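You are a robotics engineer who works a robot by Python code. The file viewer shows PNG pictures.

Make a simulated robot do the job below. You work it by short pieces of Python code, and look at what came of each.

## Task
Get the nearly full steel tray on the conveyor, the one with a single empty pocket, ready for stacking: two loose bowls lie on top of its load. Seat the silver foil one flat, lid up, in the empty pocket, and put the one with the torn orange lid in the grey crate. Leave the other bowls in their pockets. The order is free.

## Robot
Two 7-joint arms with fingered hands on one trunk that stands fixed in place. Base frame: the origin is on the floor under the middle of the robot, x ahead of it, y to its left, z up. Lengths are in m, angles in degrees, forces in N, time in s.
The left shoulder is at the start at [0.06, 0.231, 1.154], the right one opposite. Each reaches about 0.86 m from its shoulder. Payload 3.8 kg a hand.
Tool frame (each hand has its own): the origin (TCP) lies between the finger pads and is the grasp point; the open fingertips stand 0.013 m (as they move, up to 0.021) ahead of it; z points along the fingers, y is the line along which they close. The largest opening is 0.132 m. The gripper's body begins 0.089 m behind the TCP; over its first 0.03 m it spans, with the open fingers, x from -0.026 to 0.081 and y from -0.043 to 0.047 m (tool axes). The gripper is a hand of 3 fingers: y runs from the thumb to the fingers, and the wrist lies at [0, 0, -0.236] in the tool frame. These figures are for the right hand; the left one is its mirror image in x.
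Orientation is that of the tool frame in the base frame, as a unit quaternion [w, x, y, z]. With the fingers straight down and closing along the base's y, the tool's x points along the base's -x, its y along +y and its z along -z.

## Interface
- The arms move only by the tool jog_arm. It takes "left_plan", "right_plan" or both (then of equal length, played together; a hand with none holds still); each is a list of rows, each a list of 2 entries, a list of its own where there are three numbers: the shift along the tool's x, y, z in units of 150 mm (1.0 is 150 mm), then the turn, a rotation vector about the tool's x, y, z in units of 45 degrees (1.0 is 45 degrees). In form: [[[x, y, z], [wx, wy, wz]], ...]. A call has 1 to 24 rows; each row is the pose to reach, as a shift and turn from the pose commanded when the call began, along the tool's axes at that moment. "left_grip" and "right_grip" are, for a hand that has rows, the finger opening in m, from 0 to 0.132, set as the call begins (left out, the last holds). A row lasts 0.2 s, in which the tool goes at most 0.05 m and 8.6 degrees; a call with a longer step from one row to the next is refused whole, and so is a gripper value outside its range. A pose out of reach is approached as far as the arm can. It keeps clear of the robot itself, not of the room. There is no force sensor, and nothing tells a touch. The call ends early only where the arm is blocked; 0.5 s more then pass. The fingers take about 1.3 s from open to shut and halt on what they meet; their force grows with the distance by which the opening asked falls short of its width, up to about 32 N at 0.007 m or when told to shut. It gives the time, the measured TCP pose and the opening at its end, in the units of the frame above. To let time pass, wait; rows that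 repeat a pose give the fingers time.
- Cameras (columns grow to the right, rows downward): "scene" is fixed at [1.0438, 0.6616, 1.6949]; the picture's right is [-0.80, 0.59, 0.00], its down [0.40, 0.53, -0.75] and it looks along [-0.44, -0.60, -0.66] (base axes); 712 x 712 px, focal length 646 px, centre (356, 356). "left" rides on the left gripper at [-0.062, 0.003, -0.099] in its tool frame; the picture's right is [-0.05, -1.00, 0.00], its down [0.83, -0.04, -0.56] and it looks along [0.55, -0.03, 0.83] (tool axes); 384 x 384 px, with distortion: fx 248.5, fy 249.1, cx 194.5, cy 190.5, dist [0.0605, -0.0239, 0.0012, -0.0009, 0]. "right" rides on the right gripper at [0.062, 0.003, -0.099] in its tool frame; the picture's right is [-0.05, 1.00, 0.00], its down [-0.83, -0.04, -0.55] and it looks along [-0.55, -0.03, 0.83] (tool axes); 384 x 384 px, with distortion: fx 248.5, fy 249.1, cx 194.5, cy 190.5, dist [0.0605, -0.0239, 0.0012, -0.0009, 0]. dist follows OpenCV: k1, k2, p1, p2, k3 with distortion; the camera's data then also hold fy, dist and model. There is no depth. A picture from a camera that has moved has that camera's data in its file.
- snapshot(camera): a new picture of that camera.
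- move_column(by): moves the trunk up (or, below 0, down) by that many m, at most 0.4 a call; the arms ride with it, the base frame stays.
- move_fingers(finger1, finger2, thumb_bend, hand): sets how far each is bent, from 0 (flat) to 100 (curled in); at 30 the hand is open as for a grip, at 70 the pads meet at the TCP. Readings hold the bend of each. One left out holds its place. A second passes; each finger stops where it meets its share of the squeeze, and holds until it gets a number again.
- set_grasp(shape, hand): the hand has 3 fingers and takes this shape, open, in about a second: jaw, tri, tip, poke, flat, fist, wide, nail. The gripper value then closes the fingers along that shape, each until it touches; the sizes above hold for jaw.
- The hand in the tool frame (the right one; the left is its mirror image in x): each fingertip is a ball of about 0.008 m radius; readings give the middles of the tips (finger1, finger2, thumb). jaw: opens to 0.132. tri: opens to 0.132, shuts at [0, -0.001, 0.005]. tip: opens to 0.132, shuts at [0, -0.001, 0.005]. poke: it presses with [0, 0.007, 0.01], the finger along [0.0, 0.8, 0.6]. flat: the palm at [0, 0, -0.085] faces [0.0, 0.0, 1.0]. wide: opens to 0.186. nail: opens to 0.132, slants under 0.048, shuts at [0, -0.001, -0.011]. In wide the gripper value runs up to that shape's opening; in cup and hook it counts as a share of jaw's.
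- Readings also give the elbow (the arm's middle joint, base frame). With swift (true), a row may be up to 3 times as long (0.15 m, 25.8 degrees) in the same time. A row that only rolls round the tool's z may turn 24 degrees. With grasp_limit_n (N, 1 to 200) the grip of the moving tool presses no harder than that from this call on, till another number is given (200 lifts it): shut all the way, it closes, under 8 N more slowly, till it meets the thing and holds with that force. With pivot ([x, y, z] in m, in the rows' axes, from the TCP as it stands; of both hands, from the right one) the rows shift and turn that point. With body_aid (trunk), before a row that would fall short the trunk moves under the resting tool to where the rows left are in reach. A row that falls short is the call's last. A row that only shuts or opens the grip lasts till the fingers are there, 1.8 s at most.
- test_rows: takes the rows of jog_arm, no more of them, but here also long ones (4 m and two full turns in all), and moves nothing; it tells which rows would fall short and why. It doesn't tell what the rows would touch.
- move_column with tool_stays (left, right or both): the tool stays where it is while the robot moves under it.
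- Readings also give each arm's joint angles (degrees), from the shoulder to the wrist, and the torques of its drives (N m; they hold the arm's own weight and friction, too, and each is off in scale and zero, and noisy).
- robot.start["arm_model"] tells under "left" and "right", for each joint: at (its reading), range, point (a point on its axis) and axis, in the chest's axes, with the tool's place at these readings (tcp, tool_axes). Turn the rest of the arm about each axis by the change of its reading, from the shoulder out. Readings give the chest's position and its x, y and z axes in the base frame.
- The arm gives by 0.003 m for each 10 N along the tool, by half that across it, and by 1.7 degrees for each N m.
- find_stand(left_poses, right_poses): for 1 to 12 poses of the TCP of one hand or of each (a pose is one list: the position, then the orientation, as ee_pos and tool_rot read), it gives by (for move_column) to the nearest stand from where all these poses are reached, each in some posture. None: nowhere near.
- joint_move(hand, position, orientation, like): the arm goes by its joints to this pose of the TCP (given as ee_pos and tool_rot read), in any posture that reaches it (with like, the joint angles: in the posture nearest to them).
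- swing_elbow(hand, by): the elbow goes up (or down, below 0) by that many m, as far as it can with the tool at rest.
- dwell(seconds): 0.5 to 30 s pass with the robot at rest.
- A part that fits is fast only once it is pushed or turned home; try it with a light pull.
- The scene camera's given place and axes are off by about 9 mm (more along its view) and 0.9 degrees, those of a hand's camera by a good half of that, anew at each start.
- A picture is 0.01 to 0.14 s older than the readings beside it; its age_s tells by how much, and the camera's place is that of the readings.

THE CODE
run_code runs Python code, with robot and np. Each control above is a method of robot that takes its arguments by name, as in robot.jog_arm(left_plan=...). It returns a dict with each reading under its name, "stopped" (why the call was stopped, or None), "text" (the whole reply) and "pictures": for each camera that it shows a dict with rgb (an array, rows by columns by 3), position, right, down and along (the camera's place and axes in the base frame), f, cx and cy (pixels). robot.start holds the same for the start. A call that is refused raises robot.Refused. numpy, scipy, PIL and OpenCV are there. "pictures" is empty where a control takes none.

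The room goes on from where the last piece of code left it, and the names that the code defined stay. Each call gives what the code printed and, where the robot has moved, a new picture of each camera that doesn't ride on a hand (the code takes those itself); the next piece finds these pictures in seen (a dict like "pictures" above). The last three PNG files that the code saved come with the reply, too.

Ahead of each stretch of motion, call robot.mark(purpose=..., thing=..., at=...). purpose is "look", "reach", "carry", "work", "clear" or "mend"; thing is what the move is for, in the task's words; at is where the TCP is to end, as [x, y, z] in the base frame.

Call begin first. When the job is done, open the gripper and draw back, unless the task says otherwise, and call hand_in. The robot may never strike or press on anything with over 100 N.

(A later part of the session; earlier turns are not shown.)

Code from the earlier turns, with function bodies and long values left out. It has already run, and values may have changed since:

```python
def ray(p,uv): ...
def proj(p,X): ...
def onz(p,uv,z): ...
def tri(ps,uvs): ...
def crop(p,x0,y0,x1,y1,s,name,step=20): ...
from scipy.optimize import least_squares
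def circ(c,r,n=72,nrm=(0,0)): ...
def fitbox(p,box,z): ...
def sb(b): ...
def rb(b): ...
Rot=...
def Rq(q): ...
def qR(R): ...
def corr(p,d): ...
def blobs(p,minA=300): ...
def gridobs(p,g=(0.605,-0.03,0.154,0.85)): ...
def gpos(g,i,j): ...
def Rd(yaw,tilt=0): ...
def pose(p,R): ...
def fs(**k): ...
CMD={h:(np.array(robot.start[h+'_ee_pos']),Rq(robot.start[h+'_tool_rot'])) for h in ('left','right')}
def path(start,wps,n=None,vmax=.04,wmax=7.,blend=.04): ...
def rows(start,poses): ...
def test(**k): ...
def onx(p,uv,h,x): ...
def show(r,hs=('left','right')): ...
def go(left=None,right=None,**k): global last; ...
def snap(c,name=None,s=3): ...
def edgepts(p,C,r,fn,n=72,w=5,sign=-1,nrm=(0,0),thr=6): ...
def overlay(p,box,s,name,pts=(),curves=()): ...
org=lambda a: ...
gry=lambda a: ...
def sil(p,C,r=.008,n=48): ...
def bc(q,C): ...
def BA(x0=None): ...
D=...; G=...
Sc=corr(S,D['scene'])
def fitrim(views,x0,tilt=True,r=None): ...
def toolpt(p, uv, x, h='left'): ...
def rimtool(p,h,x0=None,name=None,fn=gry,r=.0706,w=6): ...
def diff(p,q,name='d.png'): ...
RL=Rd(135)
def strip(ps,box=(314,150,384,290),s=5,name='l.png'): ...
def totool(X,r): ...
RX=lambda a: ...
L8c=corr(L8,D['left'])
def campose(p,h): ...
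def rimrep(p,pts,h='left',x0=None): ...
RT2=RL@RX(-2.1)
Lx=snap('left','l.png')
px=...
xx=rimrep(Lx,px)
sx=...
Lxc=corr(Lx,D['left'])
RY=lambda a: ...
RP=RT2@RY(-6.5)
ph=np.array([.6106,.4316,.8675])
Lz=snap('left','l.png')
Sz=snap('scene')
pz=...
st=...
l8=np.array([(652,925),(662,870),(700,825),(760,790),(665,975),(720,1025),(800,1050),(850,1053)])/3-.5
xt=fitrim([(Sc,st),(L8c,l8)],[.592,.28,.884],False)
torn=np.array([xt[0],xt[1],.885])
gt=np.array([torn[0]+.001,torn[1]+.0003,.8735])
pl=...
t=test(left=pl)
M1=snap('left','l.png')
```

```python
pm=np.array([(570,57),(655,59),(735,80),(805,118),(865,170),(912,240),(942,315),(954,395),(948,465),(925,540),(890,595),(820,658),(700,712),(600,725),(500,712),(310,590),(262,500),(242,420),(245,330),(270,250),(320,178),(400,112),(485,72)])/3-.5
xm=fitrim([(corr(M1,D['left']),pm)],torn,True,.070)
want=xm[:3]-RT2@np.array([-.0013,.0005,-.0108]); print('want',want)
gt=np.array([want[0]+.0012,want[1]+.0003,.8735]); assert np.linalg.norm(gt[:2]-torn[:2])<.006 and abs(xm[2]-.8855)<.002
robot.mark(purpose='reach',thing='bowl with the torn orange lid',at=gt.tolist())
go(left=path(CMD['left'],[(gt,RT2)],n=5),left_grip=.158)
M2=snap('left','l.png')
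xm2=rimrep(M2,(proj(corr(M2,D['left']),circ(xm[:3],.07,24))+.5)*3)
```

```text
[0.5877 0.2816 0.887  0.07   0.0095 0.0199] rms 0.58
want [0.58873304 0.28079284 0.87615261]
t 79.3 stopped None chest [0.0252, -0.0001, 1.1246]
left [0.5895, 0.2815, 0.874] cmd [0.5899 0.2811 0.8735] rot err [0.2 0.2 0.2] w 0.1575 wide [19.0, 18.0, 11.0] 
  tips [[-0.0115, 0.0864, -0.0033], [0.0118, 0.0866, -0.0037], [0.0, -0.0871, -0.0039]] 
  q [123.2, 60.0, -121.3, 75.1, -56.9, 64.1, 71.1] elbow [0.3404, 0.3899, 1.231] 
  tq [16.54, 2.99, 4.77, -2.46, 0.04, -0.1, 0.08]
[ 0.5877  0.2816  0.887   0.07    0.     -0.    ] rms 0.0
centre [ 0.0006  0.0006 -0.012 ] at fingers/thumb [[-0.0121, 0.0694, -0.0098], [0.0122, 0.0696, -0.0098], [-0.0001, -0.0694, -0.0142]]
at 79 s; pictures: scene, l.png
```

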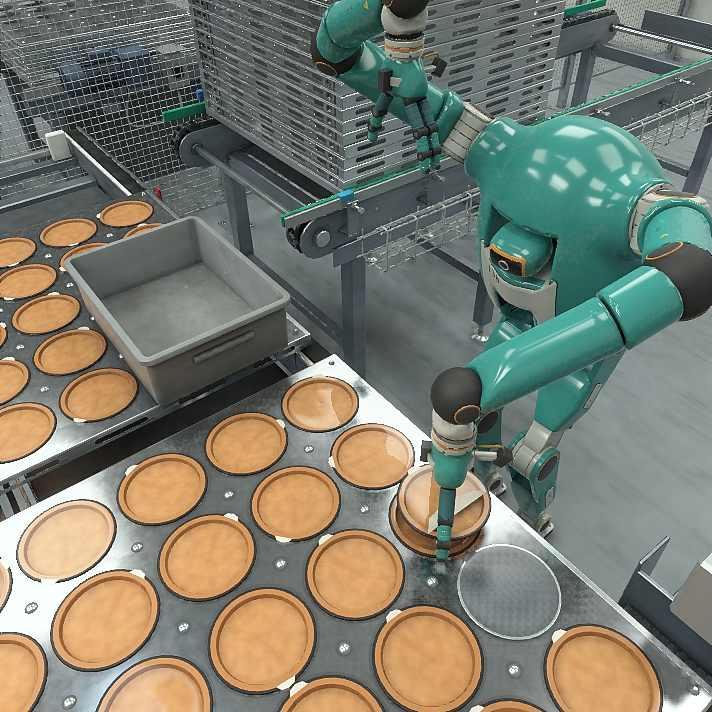

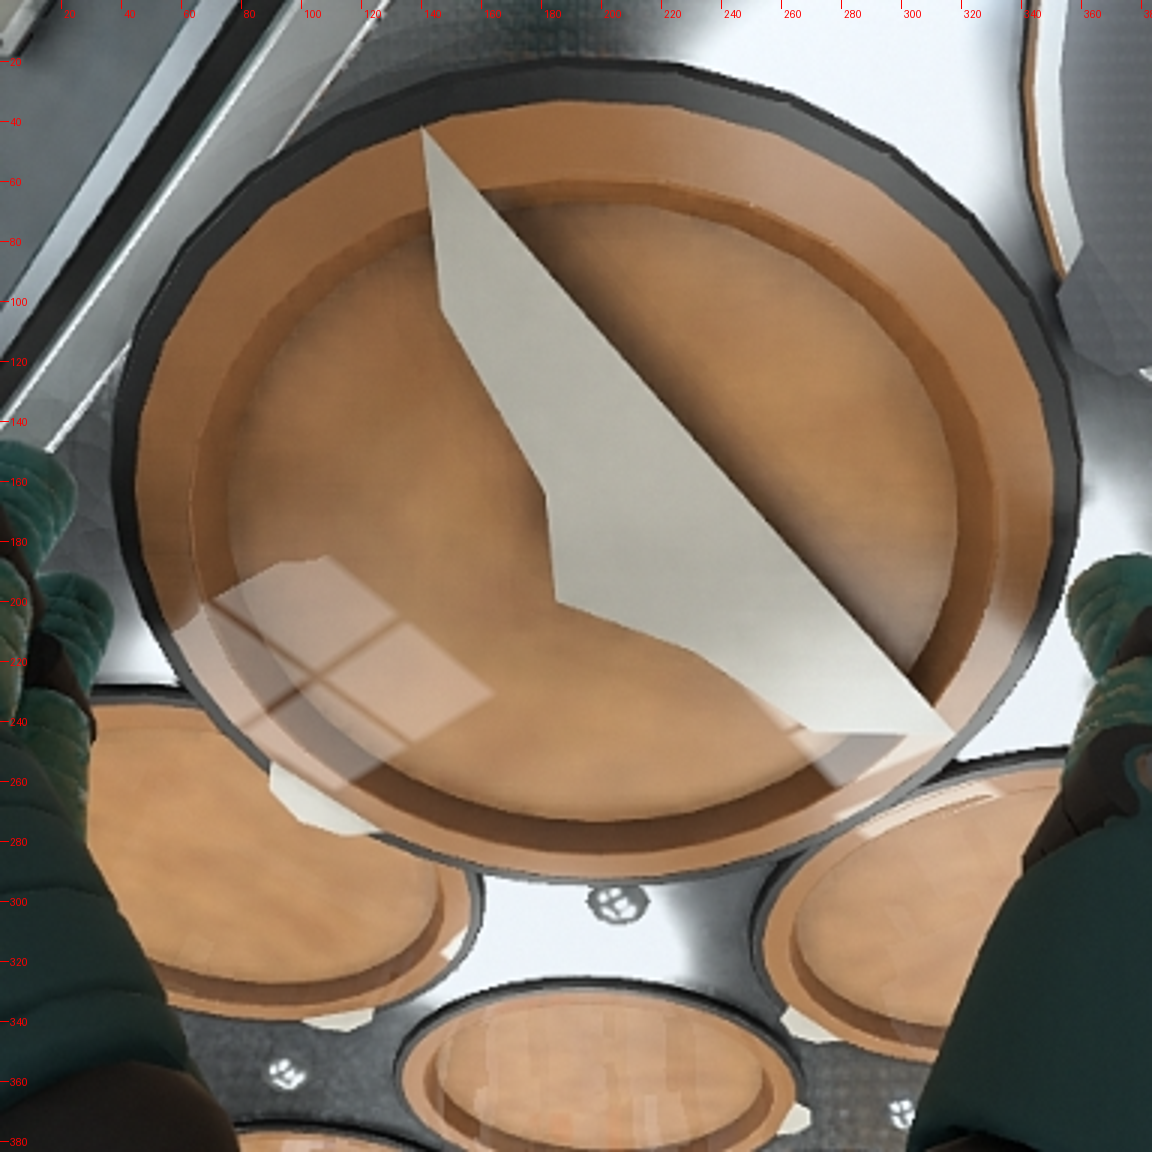

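```python
pm2=[(565,59),(683,63),(792,94),(893,147),(975,215),(1033,295),(1070,380),(1083,465),(1074,550),(1048,630),(1005,700),(890,806),(700,876),(600,885),(500,874),(400,842),(215,722),(150,625),(115,510),(112,420),(135,325),(185,240),(260,165),(350,112),(455,75)]
xm2=rimrep(M2,pm2); p0,Rn=campose(M2,'left'); c=(xm2[:3]-p0)@Rn
dx=float(np.clip(c[0]+.0013,-.004,.004)); gt=gt+dx*RL[:,0]; print(dx)
go(left=[(gt,RT2)]*2,left_grip=0.0,grasp_limit_n=6)
r=robot.dwell(seconds=1.5); show(r,['left'])
M3=snap('left')
relay=np.array([.600,-.022,.8755])
robot.mark(purpose='carry',thing='bowl with the torn orange lid',at=relay.tolist())
go(left=[(gt+[0,0,z],RT2) for z in (.003,.007,.011,.013)])
M4=snap('left'); diff(M3,M4); strip([M3,M4],box=(304,150,384,290),s=6)
```

```text
[0.5884 0.2818 0.8851 0.07   0.0099 0.0075] rms 0.5
centre [ 0.0009 -0.     -0.0101] at fingers/thumb [[-0.0118, 0.0687, -0.0071], [0.0119, 0.069, -0.0071], [0.0002, -0.07, -0.0132]]
0.0021858808975361126
t 80.2 stopped None chest [0.0251, -0.0001, 1.1246]
left [0.5907, 0.2808, 0.8745] cmd [0.5915 0.2795 0.8735] rot err [0.  0.1 0.1] w 0.1422 wide [25.0, 26.0, 21.0] 
  tips [[-0.0119, 0.0789, 0.003], [0.0116, 0.0789, 0.0026], [0.0004, -0.0805, 0.0011]] 
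  q [123.0, 59.7, -121.2, 74.5, -56.7, 64.2, 71.0] elbow [0.3391, 0.3859, 1.2314] 
  tq [16.34, 2.29, 4.73, -2.84, -0.15, 0.02, 0.01]
t 81.7 stopped None chest [0.0251, -0.0002, 1.1246]
left [0.5908, 0.2808, 0.8748] cmd [0.5915 0.2795 0.8735] rot err [0.1 0.1 0.1] w 0.1398 wide [27.0, 27.0, 25.0] 
  tips [[-0.0116, 0.079, 0.0027], [0.0118, 0.0769, 0.0032], [0.0004, -0.0808, 0.0019]] 
  q [123.1, 59.7, -121.2, 74.6, -56.8, 64.2, 71.0] elbow [0.3391, 0.3859, 1.2314] 
  tq [15.82, 2.91, 3.91, -2.52, -0.06, 0.13, 0.11]
t 82.9 stopped None chest [0.0253, 0.0, 1.1246]
left [0.5921, 0.2803, 0.8861] cmd [0.5915 0.2795 0.8865] rot err [0.1 0.1 0.1] w 0.1376 wide [27.0, 27.0, 26.0] 
  tips [[-0.0123, 0.0771, 0.0047], [0.0118, 0.0769, 0.0032], [0.0004, -0.0808, 0.0019]] 
  q [124.1, 60.1, -120.9, 74.4, -56.6, 65.7, 70.8] elbow [0.3378, 0.39, 1.2343] 
  tq [18.78, 3.09, 5.6, -3.45, 0.1, 0.1, 0.07]
at 83 s; pictures: scene, d.png, l.png
```

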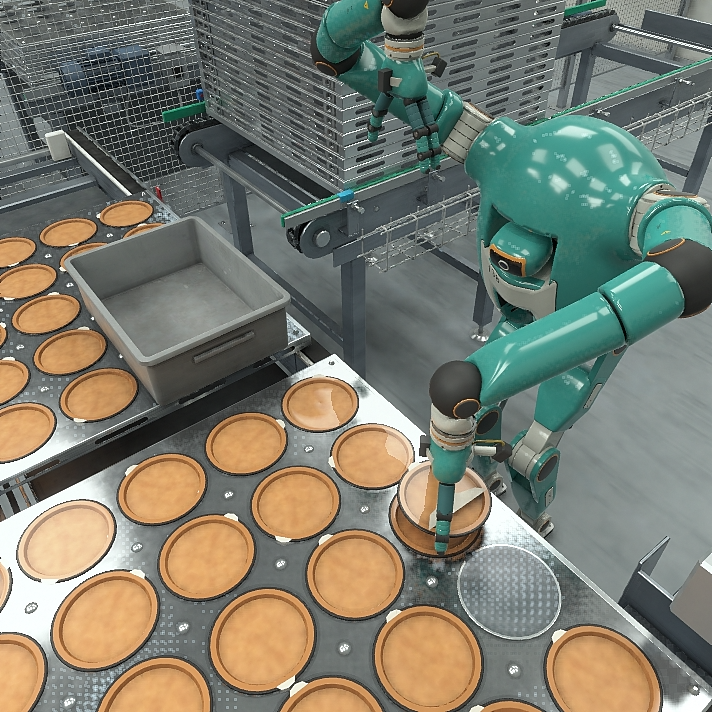

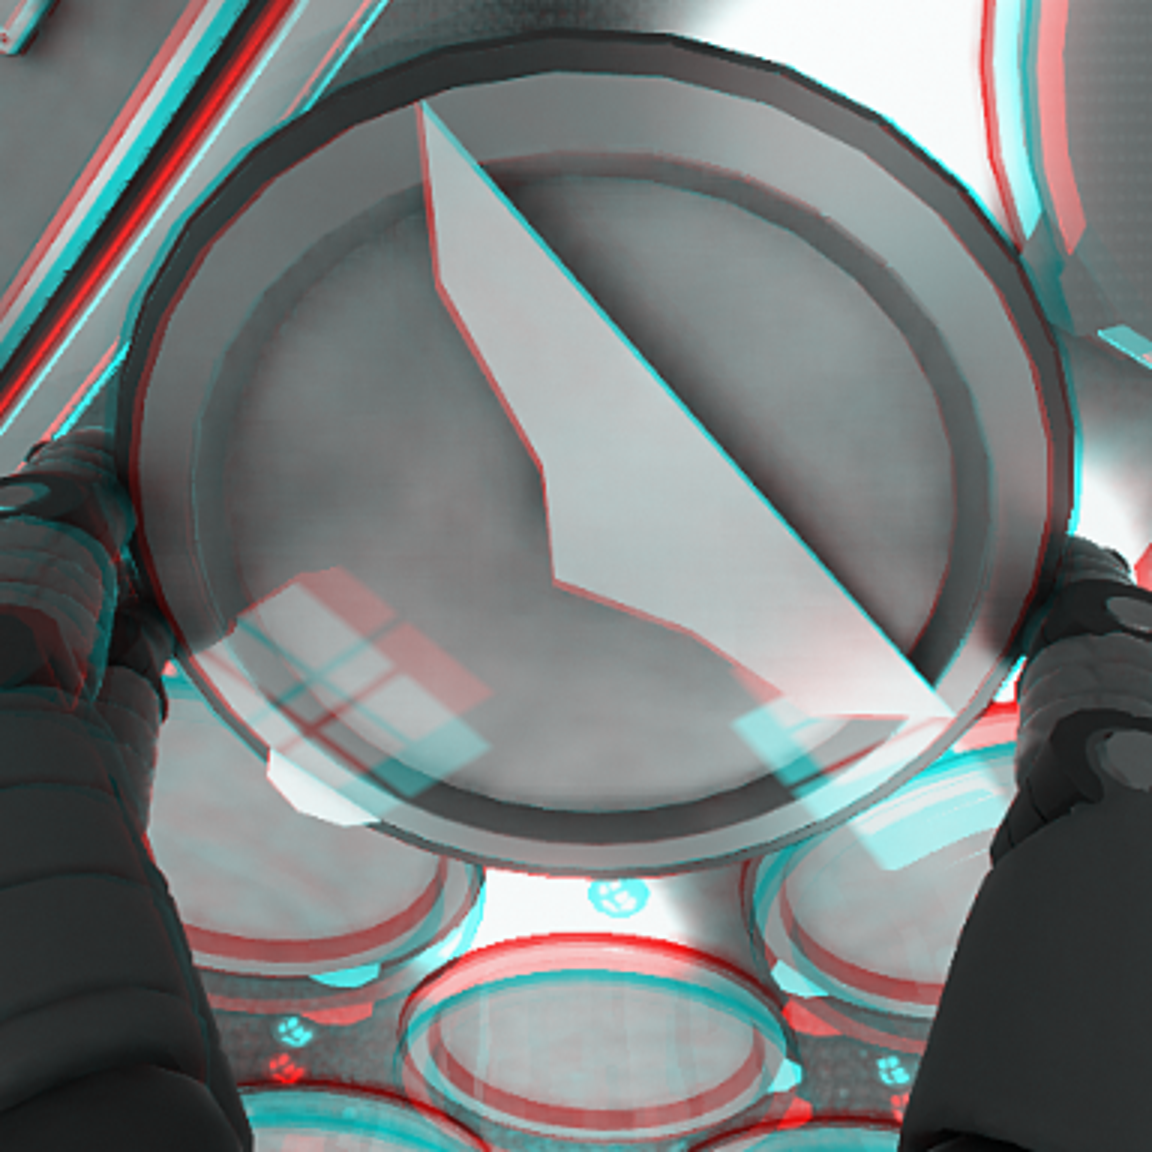

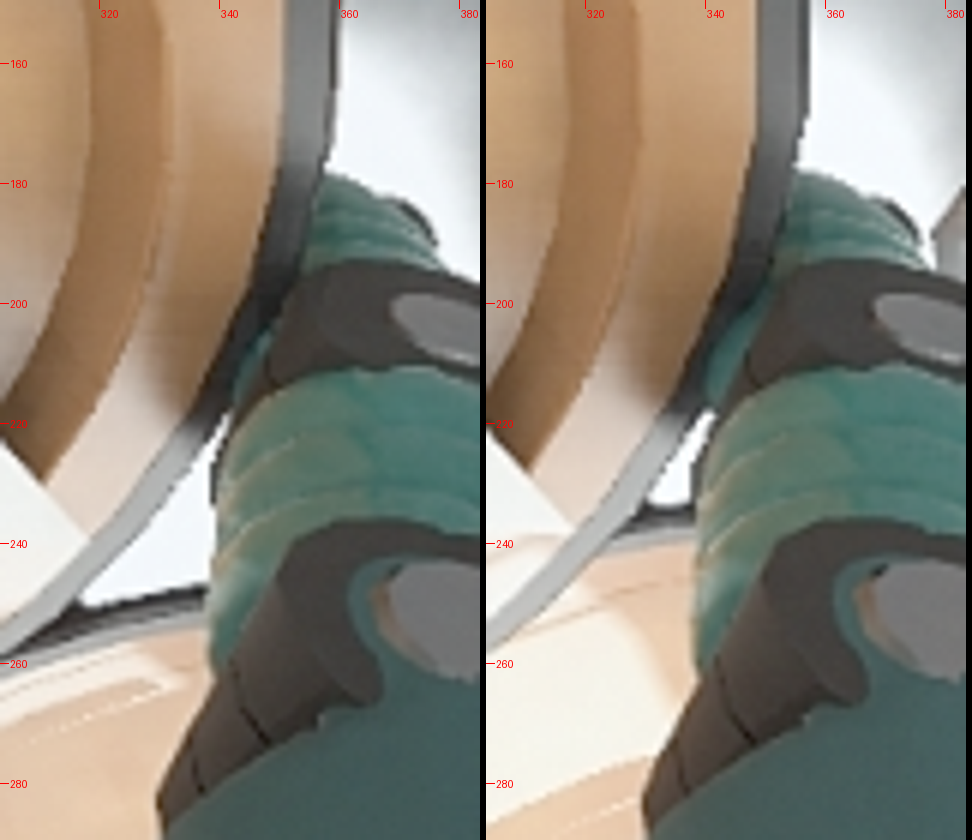

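```python
relay=np.array([.602,-.022,.8775])
robot.mark(purpose='carry',thing='bowl with the torn orange lid',at=relay.tolist())
pl=path(CMD['left'],[(np.array([.593,.24,.894]),RT2),(np.array([.601,.0,.894]),RT2),(relay+[0,0,.009],RT2),(relay,RT2)],vmax=.021,blend=.008)
print(len(pl),np.array([p for p,R in pl]).round(3)[:,1:].tolist()); t=test(left=pl); print(t); assert t.startswith('every')
go(left=pl)
M5=snap('left','l.png'); diff(M4,M5)
```

```text
17 [[0.275, 0.887], [0.261, 0.89], [0.24, 0.894], [0.219, 0.894], [0.198, 0.894], [0.177, 0.894], [0.156, 0.894], [0.135, 0.894], [0.113, 0.894], [0.092, 0.894], [0.071, 0.894], [0.05, 0.894], [0.029, 0.894], [0.008, 0.894], [-0.012, 0.89], [-0.022, 0.882], [-0.022, 0.877]]
every row is in reach
left fingertips at the last pose, as now bent (base frame): [[0.538, -0.068, 0.877], [0.556, -0.085, 0.878], [0.658, 0.035, 0.873]]
t 86.7 stopped None chest [0.0241, 0.0005, 1.1275]
left [0.5998, -0.0211, 0.8776] cmd [ 0.602  -0.022   0.8775] rot err [0.1 0.1 0.1] w 0.0974 wide [41.0, 42.0, 39.0] 
  tips [[-0.0117, 0.0559, 0.0054], [0.0115, 0.0533, 0.0053], [-0.0002, -0.0581, 0.0045]] 
  q [121.9, 18.8, -112.3, 46.3, -51.9, 72.1, 88.4] elbow [0.3819, 0.168, 1.1871] 
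  tq [19.61, 5.35, 3.86, -3.38, 0.03, 0.07, 0.06]
at 87 s; pictures: scene, l.png, d.png
```

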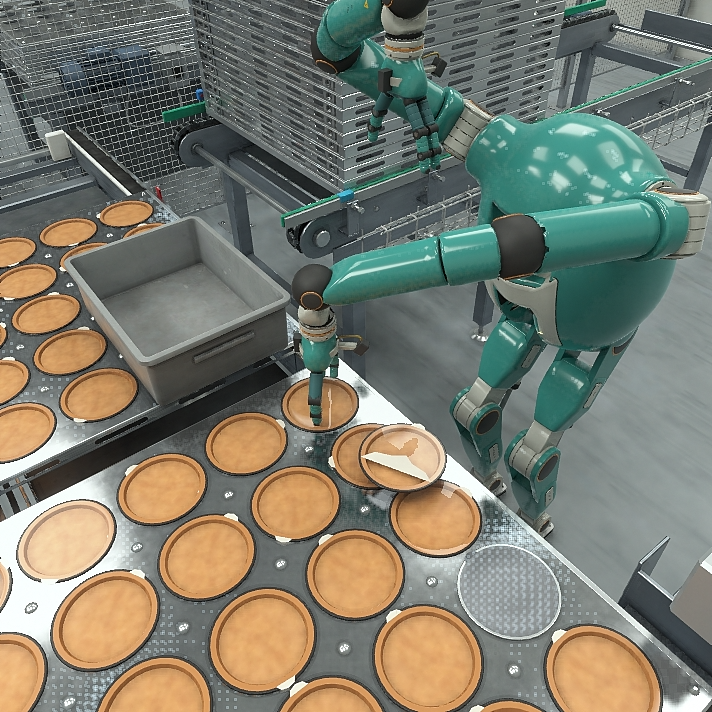

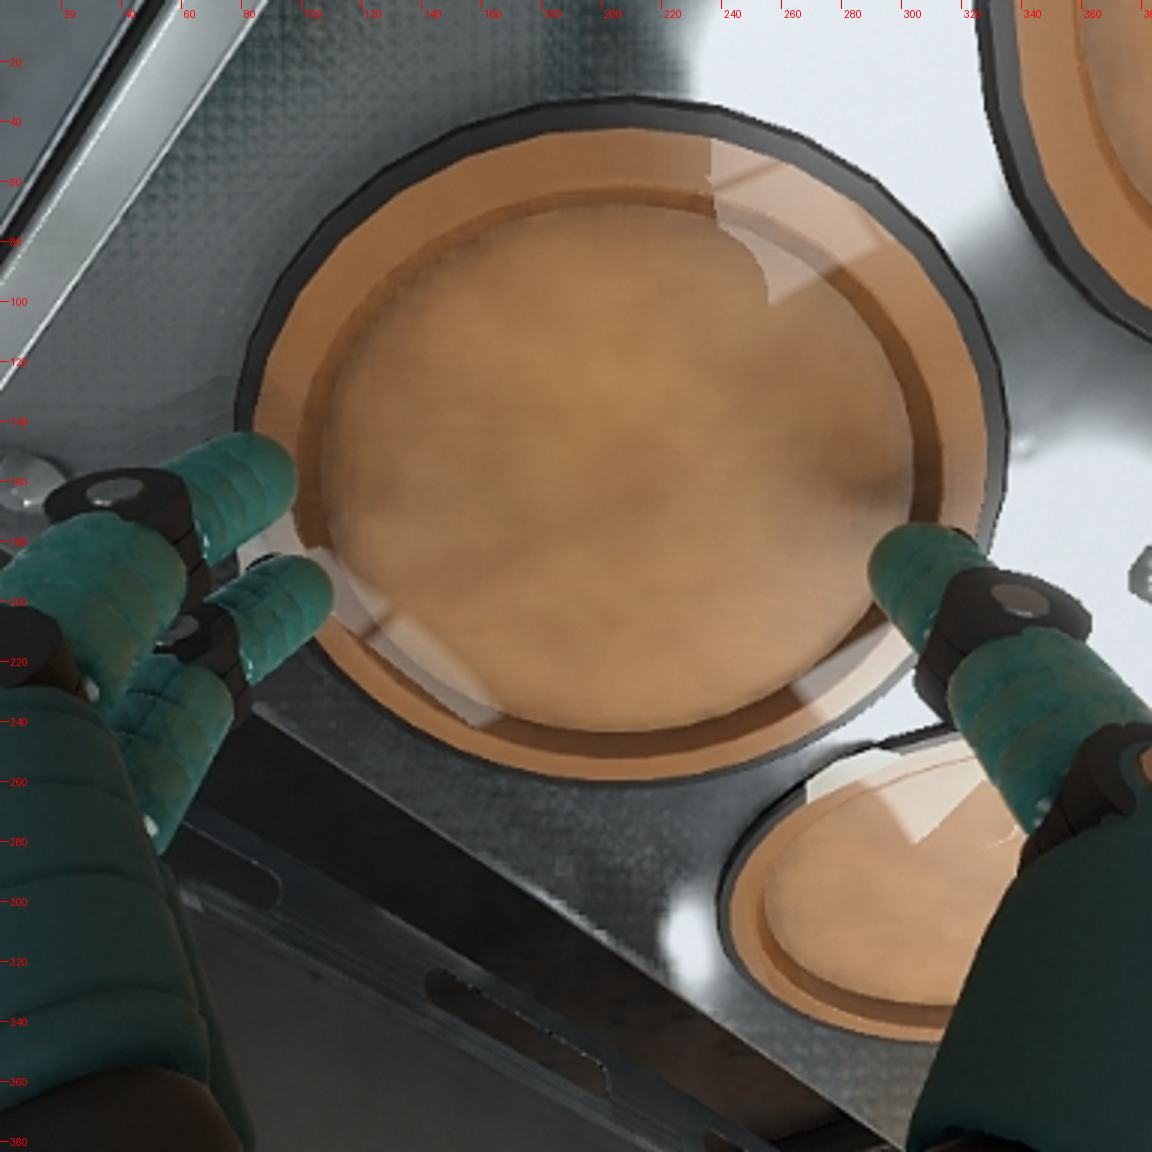

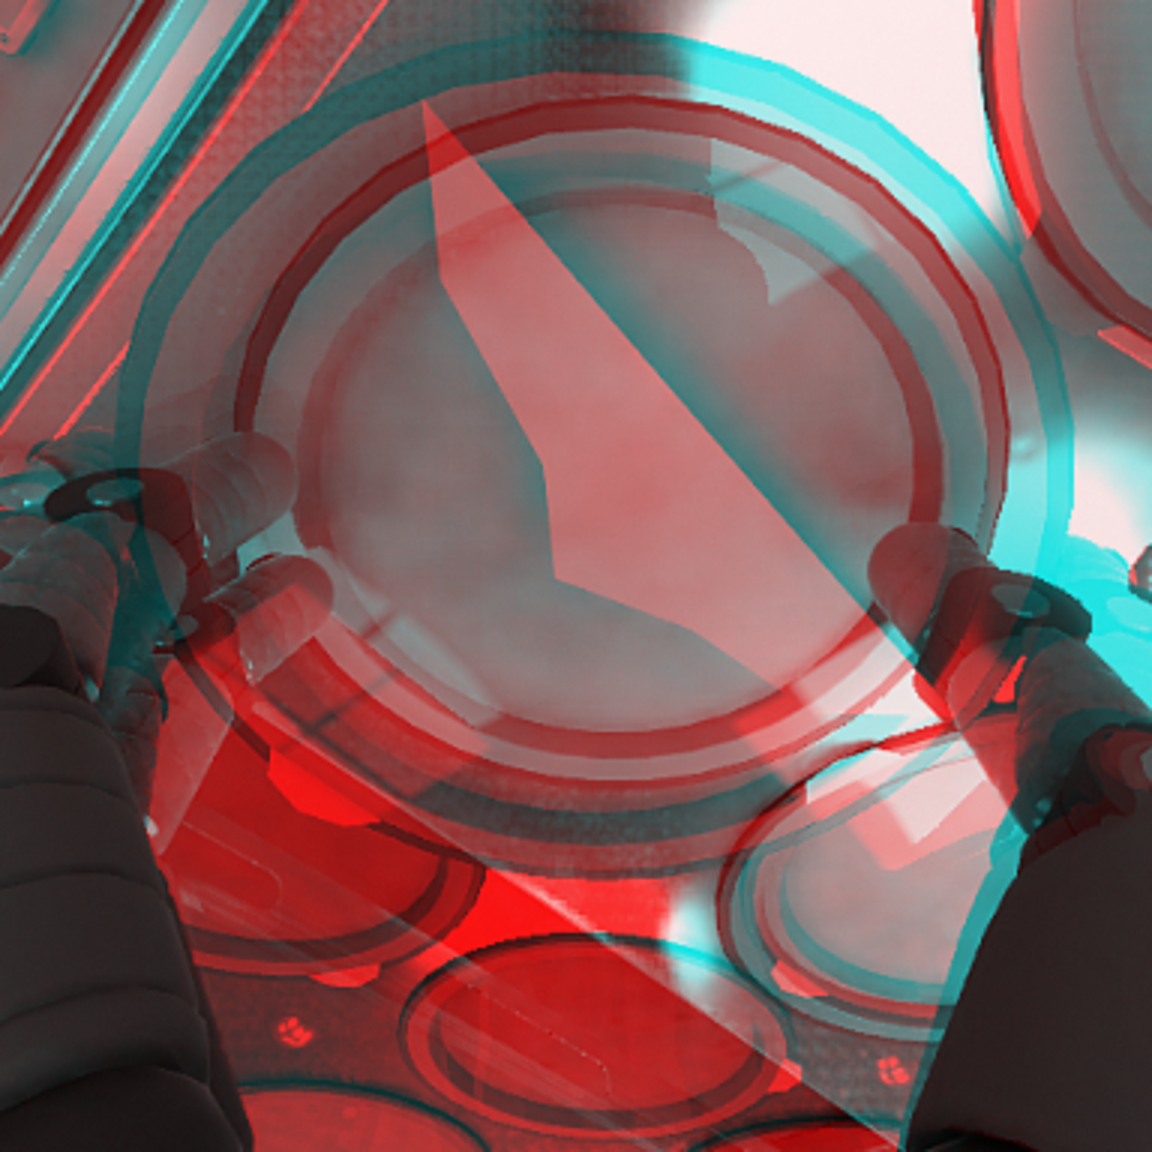

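```python
S9=snap('scene'); R9=snap('right'); L10=snap('left')
crop(S9,340,390,490,510,9,'s.png',10)
crop(R9,120,60,384,230,6,'r.png',10)
crop(M1,0,0,170,200,6,'l.png',10)
```

```text
at 89 s; pictures: s.png, r.png, l.png
```

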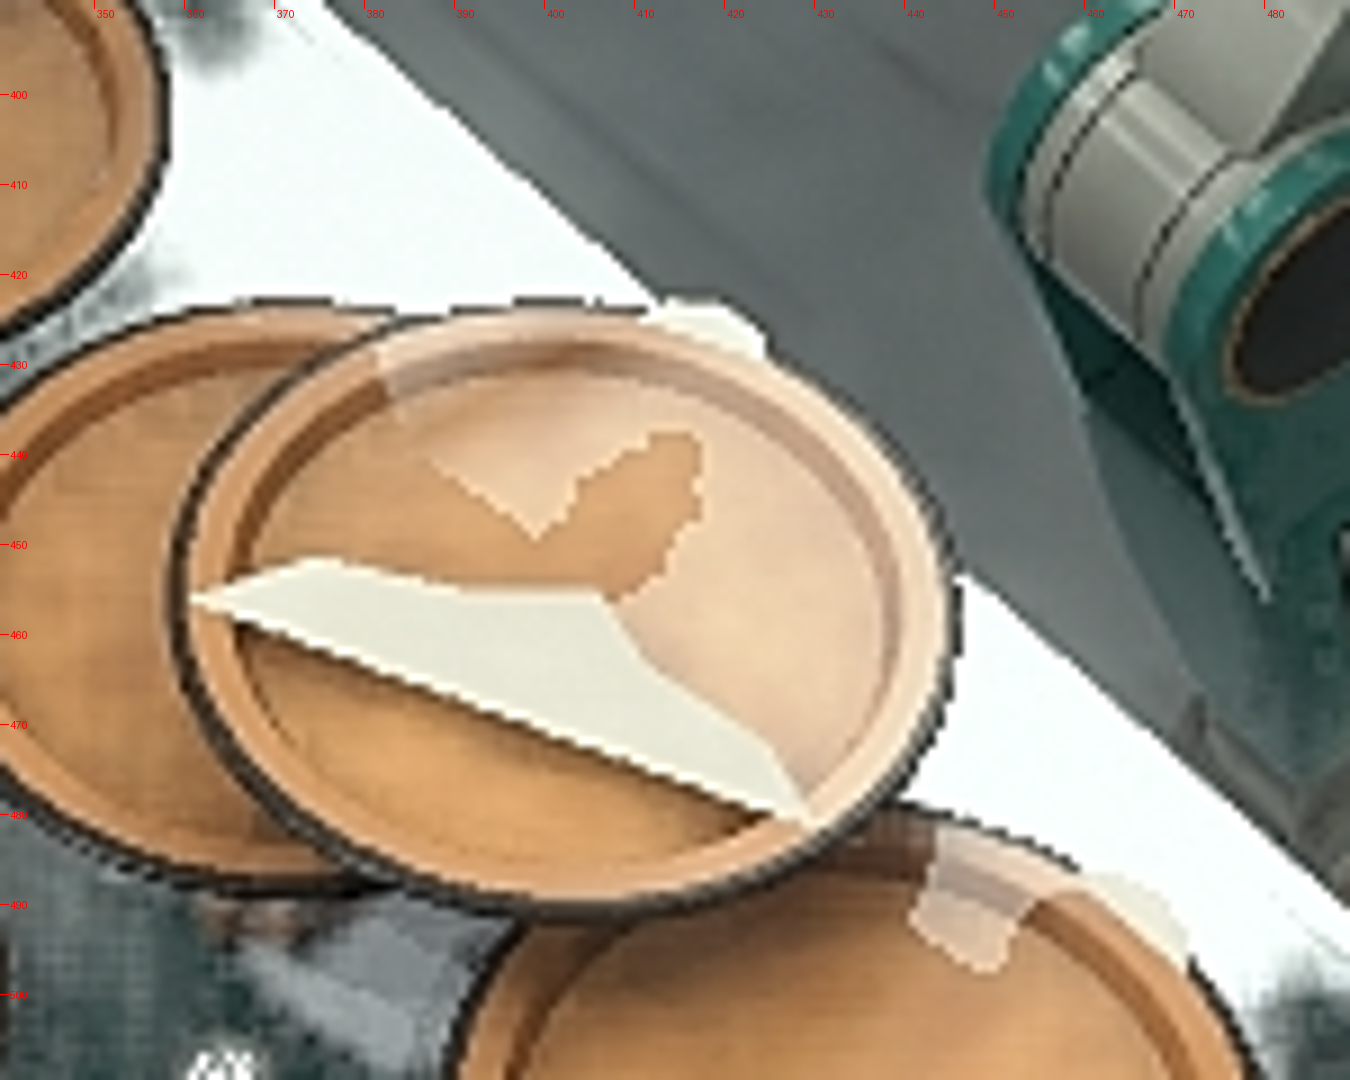

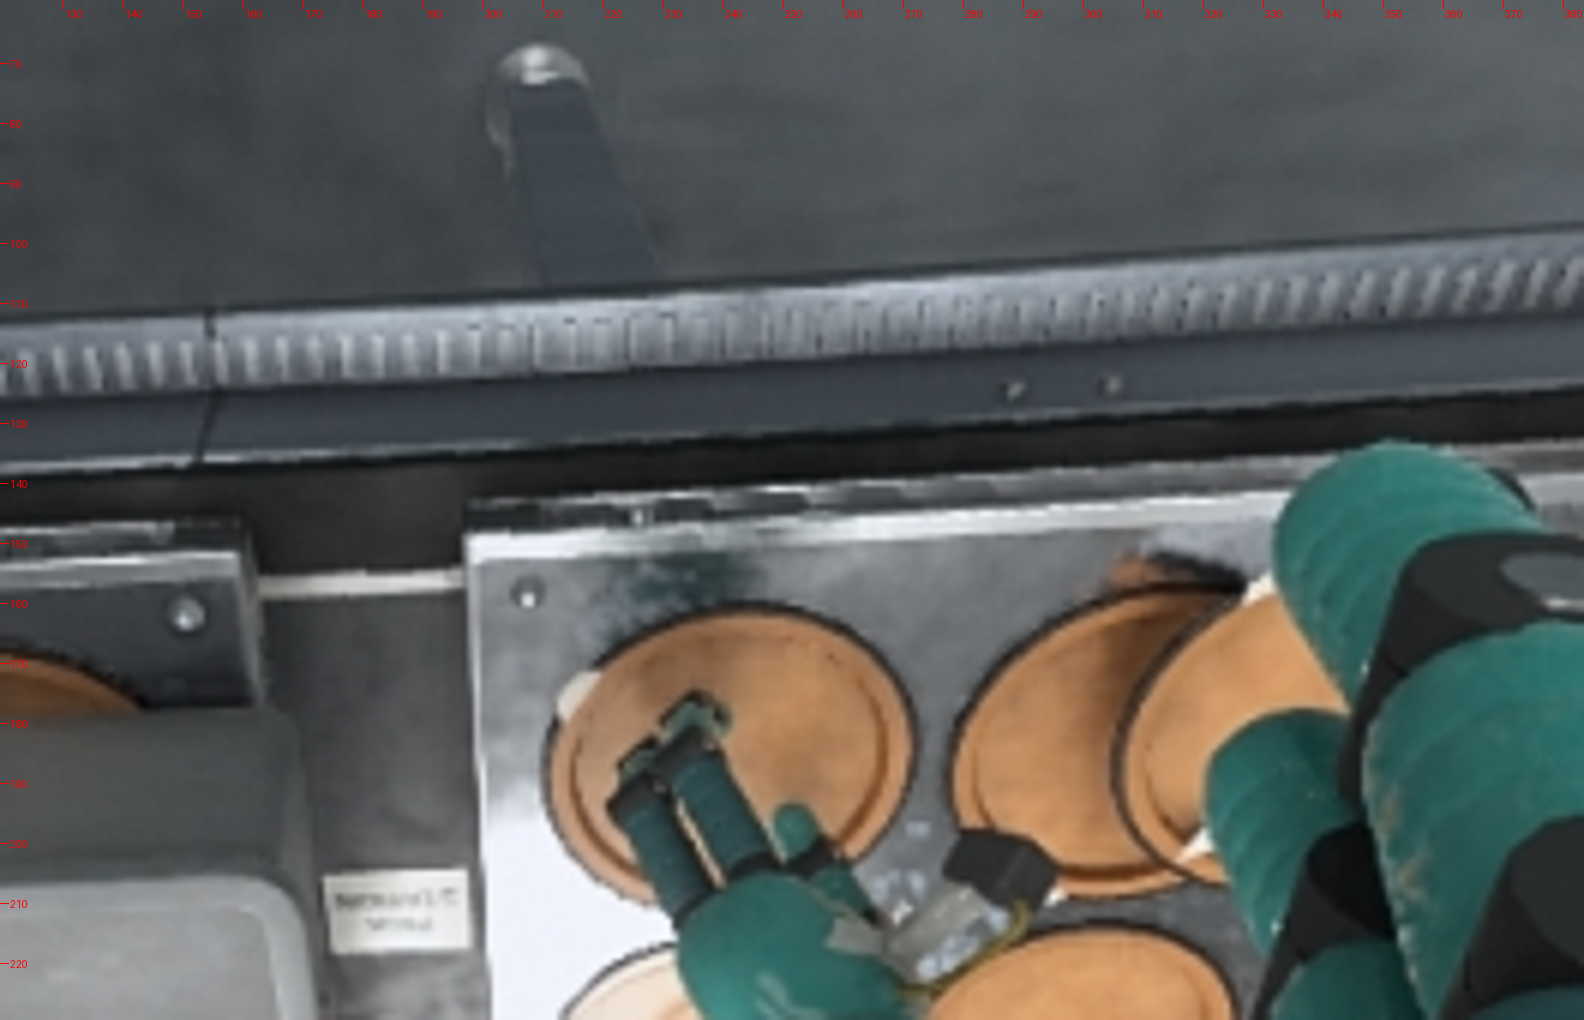

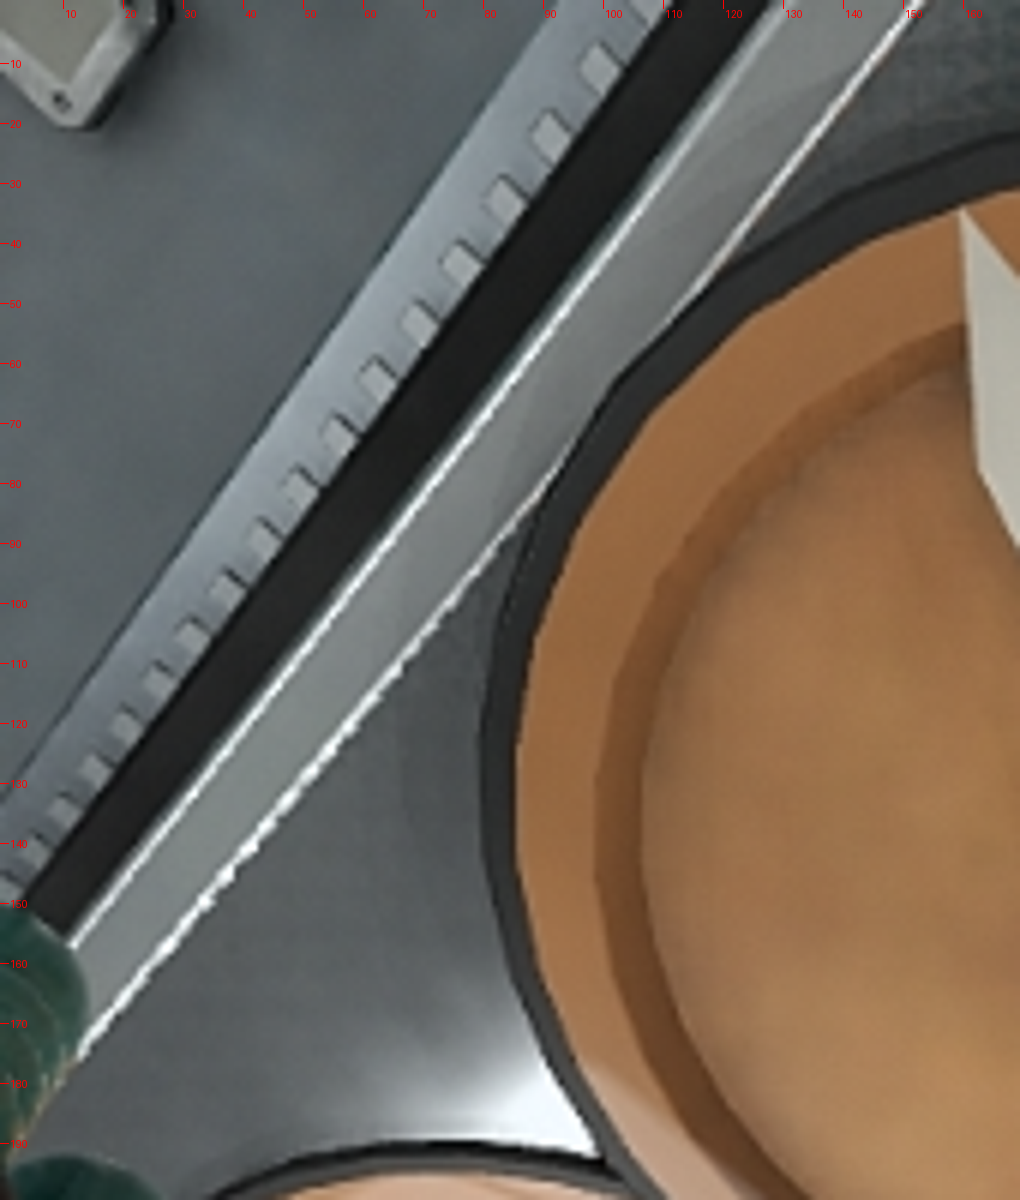

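```python
R9c=corr(R9,D['right']); M1c=corr(M1,D['left'])
def xz(views):
    A=[];b=[]
    for p,uv in views:
        d=ray(p,uv)[0]; n=np.array([d[2],-d[0]]); n/=np.linalg.norm(n); A.append(n); b.append(n@p['position'][[0,2]])
    s=np.linalg.lstsq(np.array(A),np.array(b),rcond=None)[0]; return s.round(4),(np.array(A)@s-b).round(4)
m=lambda x,y:(M1c,(x/6-.5,y/6-.5)); rr=lambda x,y:(R9c,(120+x/6-.5,60+y/6-.5))
print('tray outer',xz([m(775,0),m(70,940),rr(800,515),rr(1200,497),(Sc,(375,389.5)),(Sc,(489.5,489))]))
print('strip inner',xz([m(925,0),m(80,1060),rr(800,540),rr(1200,525)]))
print('rail outer',xz([m(668,0),m(22,900),rr(800,425),rr(1200,404)]))
print('duct outer',xz([m(540,0),m(0,790),rr(800,272),rr(1200,247)]))
d=ray(*rr(800,482))[0]; print('tray bottom z',R9c['position'][2]+d[2]*(.5035-R9c['position'][0])/d[0])
s9=np.array([(165,580),(185,480),(260,390),(380,322),(560,300),(790,360),(900,450),(955,550),(960,650),(925,760),(840,850),(720,903),(580,920),(420,895),(280,820),(195,710)])/9+[340,390]-.5
r9=np.array([(1112,760),(1130,690),(1190,625),(1125,820),(1170,862)])/6+[120,60]-.5
xt=fitrim([(Sc,s9),(R9c,r9)],[.585,.18,.884],True); print('tab',onz(Sc,[(419,425)],.886)[0,:2]-xt[:2])
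print(last['text'])
```

```text
tray outer (array([0.5049, 0.8539]), array([-0.0005,  0.0004, -0.0006,  0.0007,  0.0007, -0.0007]))
strip inner (array([0.5141, 0.8552]), array([-0.0004,  0.0005, -0.0011,  0.0011]))
rail outer (array([0.4887, 0.8124]), array([-0.0005,  0.0005, -0.0004,  0.0004]))
duct outer (array([0.457 , 0.7345]), array([-0.0004,  0.0004, -0.0001,  0.0001]))
tray bottom z 0.8276521867675367
[ 0.5838  0.1769  0.8813  0.0712  0.0049 -0.0104] rms 0.39
tab [-0.06198809 -0.0291623 ]
t: 86.7
left_ee_pos: [0.5998, -0.0211, 0.8776]
left_tool_rot: [0.016, 0.923, -0.383, -0.006]
left_gripper_width: 0.0974
left_shape: wide
left_bend: [41.0, 42.0, 39.0]
left_fingertips: [[-0.0117, 0.0559, 0.0054], [0.0115, 0.0533, 0.0053], [-0.0002, -0.0581, 0.0045]]
left_joint angles: [121.9, 18.8, -112.3, 46.3, -51.9, 72.1, 88.4]
left_joint torques: [19.61, 5.35, 3.86, -3.38, 0.03, 0.07, 0.06]
left_elbow: [0.3819, 0.168, 1.1871]
right_ee_pos: [0.3521, -0.1193, 1.2296]
right_tool_rot: [0.0, 0.0, 1.0, -0.001]
right_gripper_width: 0.1319
right_shape: jaw
right_bend: [30.0, 30.0, 30.0]
right_fingertips: [[0.0124, 0.0736, 0.0051], [-0.0126, 0.0738, 0.0049], [0.0001, -0.0746, 0.0041]]
right_joint angles: [137.2, 62.1, -60.4, 100.6, 130.1, -114.6, -7.2]
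right_joint torques: [10.75, 2.16, 4.52, -4.23, 0.06, -0.15, -0.02]
right_elbow: [0.2954, -0.3759, 1.3245]
left joints allow a turn about the tool's z of: [260.0, -90.0]
trunk travel left (down, up): [-0.423, 0.058]
chest position: [0.0241, 0.0005, 1.1275]
chest axes: [[0.94, 0.0, -0.3411], [0.0, 1.0, 0.0], [0.3411, 0.0, 0.94]]
at 89 s; pictures: none, as the robot has not moved
```

```python
def Rh(h,psi,up_thumb=True):
    h_,p_=np.radians([h,psi]); z=np.array([np.cos(h_)*np.cos(p_),np.sin(h_)*np.cos(p_),-np.sin(p_)])
    y=np.array([-np.cos(h_)*np.sin(p_),-np.sin(h_)*np.sin(p_),-np.cos(p_)])*(1 if up_thumb else -1)
    return np.stack([np.cross(y,z),y,z],1)
for ut in (True,False):
  for yb,h in [(.205,25),(.205,40),(.053,10),(.053,25)]:
    g=np.array([.49,yb,.868]); R=Rh(h,0,ut)
    W=[(np.array([.40,yb/2-.06,1.02]),Rh(h,40,ut)),(g-.07*R[:,2],R),(g,R),(g+[.03,0,.05],R),(np.array([.62,-.05,1.06]),Rh(0,10,ut)),(np.array([.72,-.38,1.10]),Rh(-45,20,ut)),(np.array([.72,-.42,.922]),Rh(-50,35,ut)),(np.array([.69,-.385,.92]),Rh(-50,55,ut)),(np.array([.62,-.32,1.1]),Rh(-50,55,ut))]
    print(ut,yb,h,test(right=W).split('\n')[0][:400])
```

```text
True 0.205 25 right hand would fall short: row 2, 3, 4, 5, 6, 7, 8, 9 (row 2: the arm would meet the robot's body; short by 0.122 m and 28.0 degrees; another posture of the arm reaches the last pose; with body_aid the robot looks for a place from which the rows are in reach)
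True 0.205 40 right hand would fall short: row 5, 6, 7, 8, 9 (row 5: the arm would meet the other arm; short by 0.109 m and 16.0 degrees; another posture of the arm reaches the last pose; with body_aid the robot looks for a place from which the rows are in reach)
True 0.053 10 right hand would fall short: row 1, 2, 3, 4, 5, 6, 7, 8, 9 (row 1: joint 4, 6 at its end (1 is at the shoulder); short by 0.023 m and 11.0 degrees; another posture of the arm reaches the last pose; with body_aid the robot looks for a place from which the rows are in reach)
True 0.053 25 right hand would fall short: row 1, 2, 3, 4, 5, 6, 7, 8, 9 (row 1: joint 4, 6 at its end (1 is at the shoulder); short by 0.048 m and 25.0 degrees; another posture of the arm reaches the last pose; with body_aid the robot looks for a place from which the rows are in reach)
False 0.205 25 right hand would fall short: row 2, 3, 4, 5, 6, 7, 8, 9 (row 2: the arm would meet the robot's body; short by 0.122 m and 25.0 degrees; another posture of the arm reaches the last pose; with body_aid the robot looks for a place from which the rows are in reach)
False 0.205 40 right hand would fall short: row 5, 6, 7, 8, 9 (row 5: the arm would meet the other arm; short by 0.114 m and 16.0 degrees; another posture of the arm reaches the last pose; with body_aid the robot looks for a place from which the rows are in reach)
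False 0.053 10 right hand would fall short: row 1, 2, 3, 4, 5, 6, 7, 8, 9 (row 1: joint 4, 6 at its end (1 is at the shoulder); short by 0.049 m and 20.0 degrees; another posture of the arm reaches the last pose; with body_aid the robot looks for a place from which the rows are in reach)
False 0.053 25 right hand would fall short: row 1, 2, 3, 4, 5, 6 (row 1: joint 4 at its end (1 is at the shoulder); short by 0.052 m and 18.0 degrees; another posture of the arm reaches the last pose; with body_aid the robot looks for a place from which the rows are in reach)
at 90 s; pictures: scene
```

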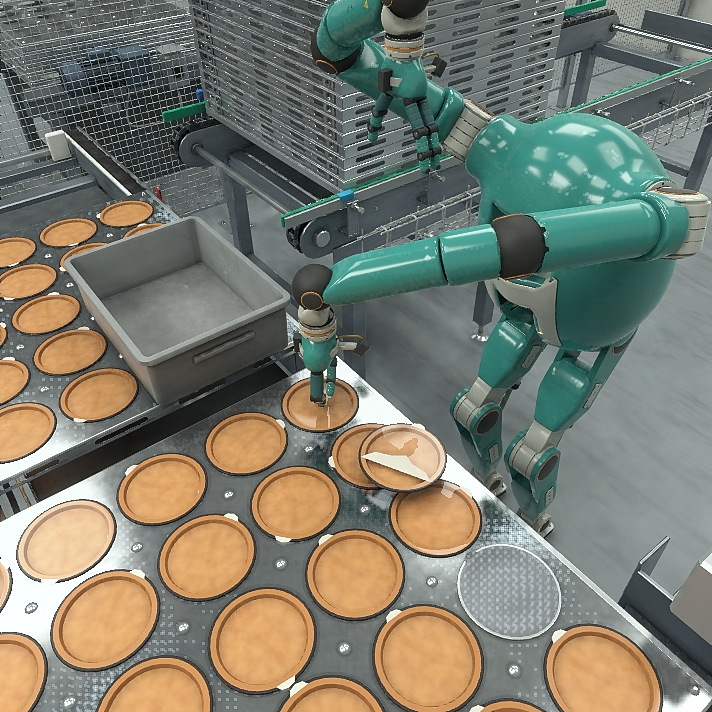

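```python
park=(np.array([.42,.50,1.08]),Rd(90))
for ut in (False,True):
  for yb,h in [(.205,32),(.205,36),(.205,42)]:
    g=np.array([.491,yb,.868]); R=Rh(h,0,ut)
    W=[CMD['right'],(np.array([.40,yb/2-.06,1.02]),Rh(h,40,ut)),(g-.07*R[:,2],R),(g,R),(g+[.03,0,.05],R),(np.array([.64,.02,1.0]),Rh(20,8,ut)),(np.array([.72,-.15,1.10]),Rh(-10,15,ut)),(np.array([.72,-.38,1.10]),Rh(-45,20,ut)),(np.array([.72,-.42,.922]),Rh(-50,35,ut)),(np.array([.69,-.385,.92]),Rh(-50,55,ut)),(np.array([.62,-.32,1.1]),Rh(-50,55,ut))]
    print(ut,yb,h,test(right=W,left=[park]*len(W)).split('\n')[0][:400])
```

```text
False 0.205 32 right hand would fall short: row 3, 4 (row 3: the arm would meet the robot's body; short by 0.107 m and 22.0 degrees; another posture of the arm reaches the last pose; with body_aid the robot looks for a place from which the rows are in reach)
False 0.205 36 every row is in reach
False 0.205 42 every row is in reach
True 0.205 32 right hand would fall short: row 3, 4 (row 3: the arm would meet the robot's body; short by 0.11 m and 27.0 degrees; another posture of the arm reaches the last pose; with body_aid the robot looks for a place from which the rows are in reach)
True 0.205 36 right hand would fall short: row 3 (row 3: the arm would meet the robot's body; short by 0.093 m and 23.0 degrees; another posture of the arm reaches the last pose; with body_aid the robot looks for a place from which the rows are in reach)
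True 0.205 42 every row is in reach
at 90 s; pictures: scene
```

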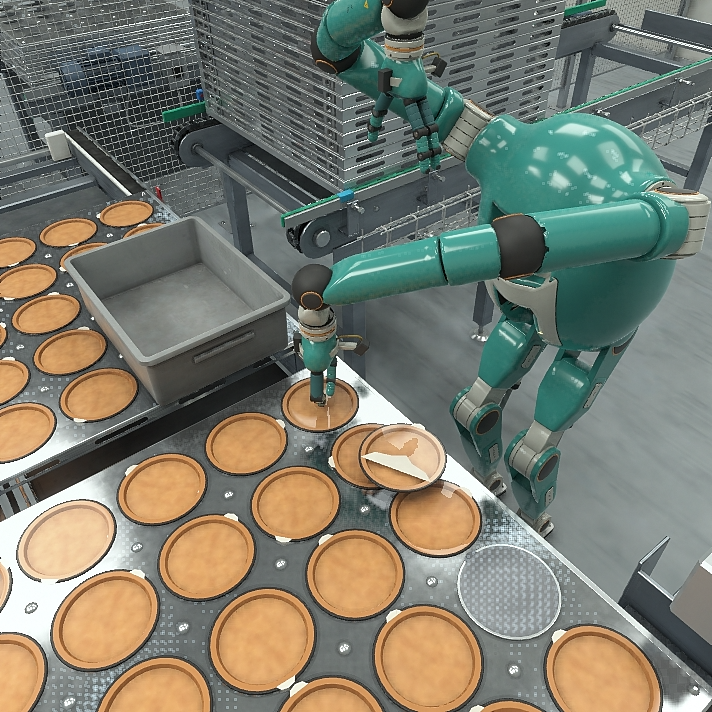

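```python
RD=Rd(66); torn=np.array([.5838,.1769,.8835]); gt=np.array([.5845,.177,.8745])
pl=path(CMD['left'],[(np.array([.60,-.012,.92]),Rd(126)),(np.array([.594,.07,.94]),Rd(100)),(gt+[0,-.015,.055],Rd(70)),(gt+[0,0,.045],RD)],vmax=.04,wmax=7,blend=.015)
print(len(pl),np.array([p for p,R in pl]).round(3)[:,1:].tolist()); t=test(left=pl); print(t); assert t.startswith('every')
robot.mark(purpose='mend',thing='bowl with the torn orange lid',at=gt.tolist())
go(left=pl,left_grip=.164)
N1=snap('left','l.png')
```

```text
12 [[-0.02, 0.885], [-0.015, 0.907], [0.001, 0.923], [0.024, 0.929], [0.046, 0.934], [0.068, 0.939], [0.09, 0.938], [0.111, 0.935], [0.133, 0.933], [0.155, 0.93], [0.171, 0.923], [0.177, 0.919]]
every row is in reach
left fingertips at the last pose, as now bent (base frame): [[0.58, 0.192, 0.915], [0.573, 0.169, 0.915], [0.597, 0.172, 0.916]]
t 93.2 stopped None chest [0.0235, -0.0001, 1.1266]
left [0.5841, 0.1764, 0.9209] cmd [0.5845 0.177  0.9195] rot err [ 0.   0.  -0.1] w 0.163 wide [15.0, 15.0, 5.0] 
  tips [[-0.0111, 0.0904, -0.0056], [0.012, 0.0895, -0.0038], [0.0001, -0.0916, -0.0059]] 
  q [124.8, 53.0, -110.5, 78.0, -63.2, 70.6, 17.9] elbow [0.3551, 0.3451, 1.2415] 
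  tq [18.25, 3.43, 5.39, -2.22, -0.04, 0.04, 0.07]
at 93 s; pictures: scene, l.png
```

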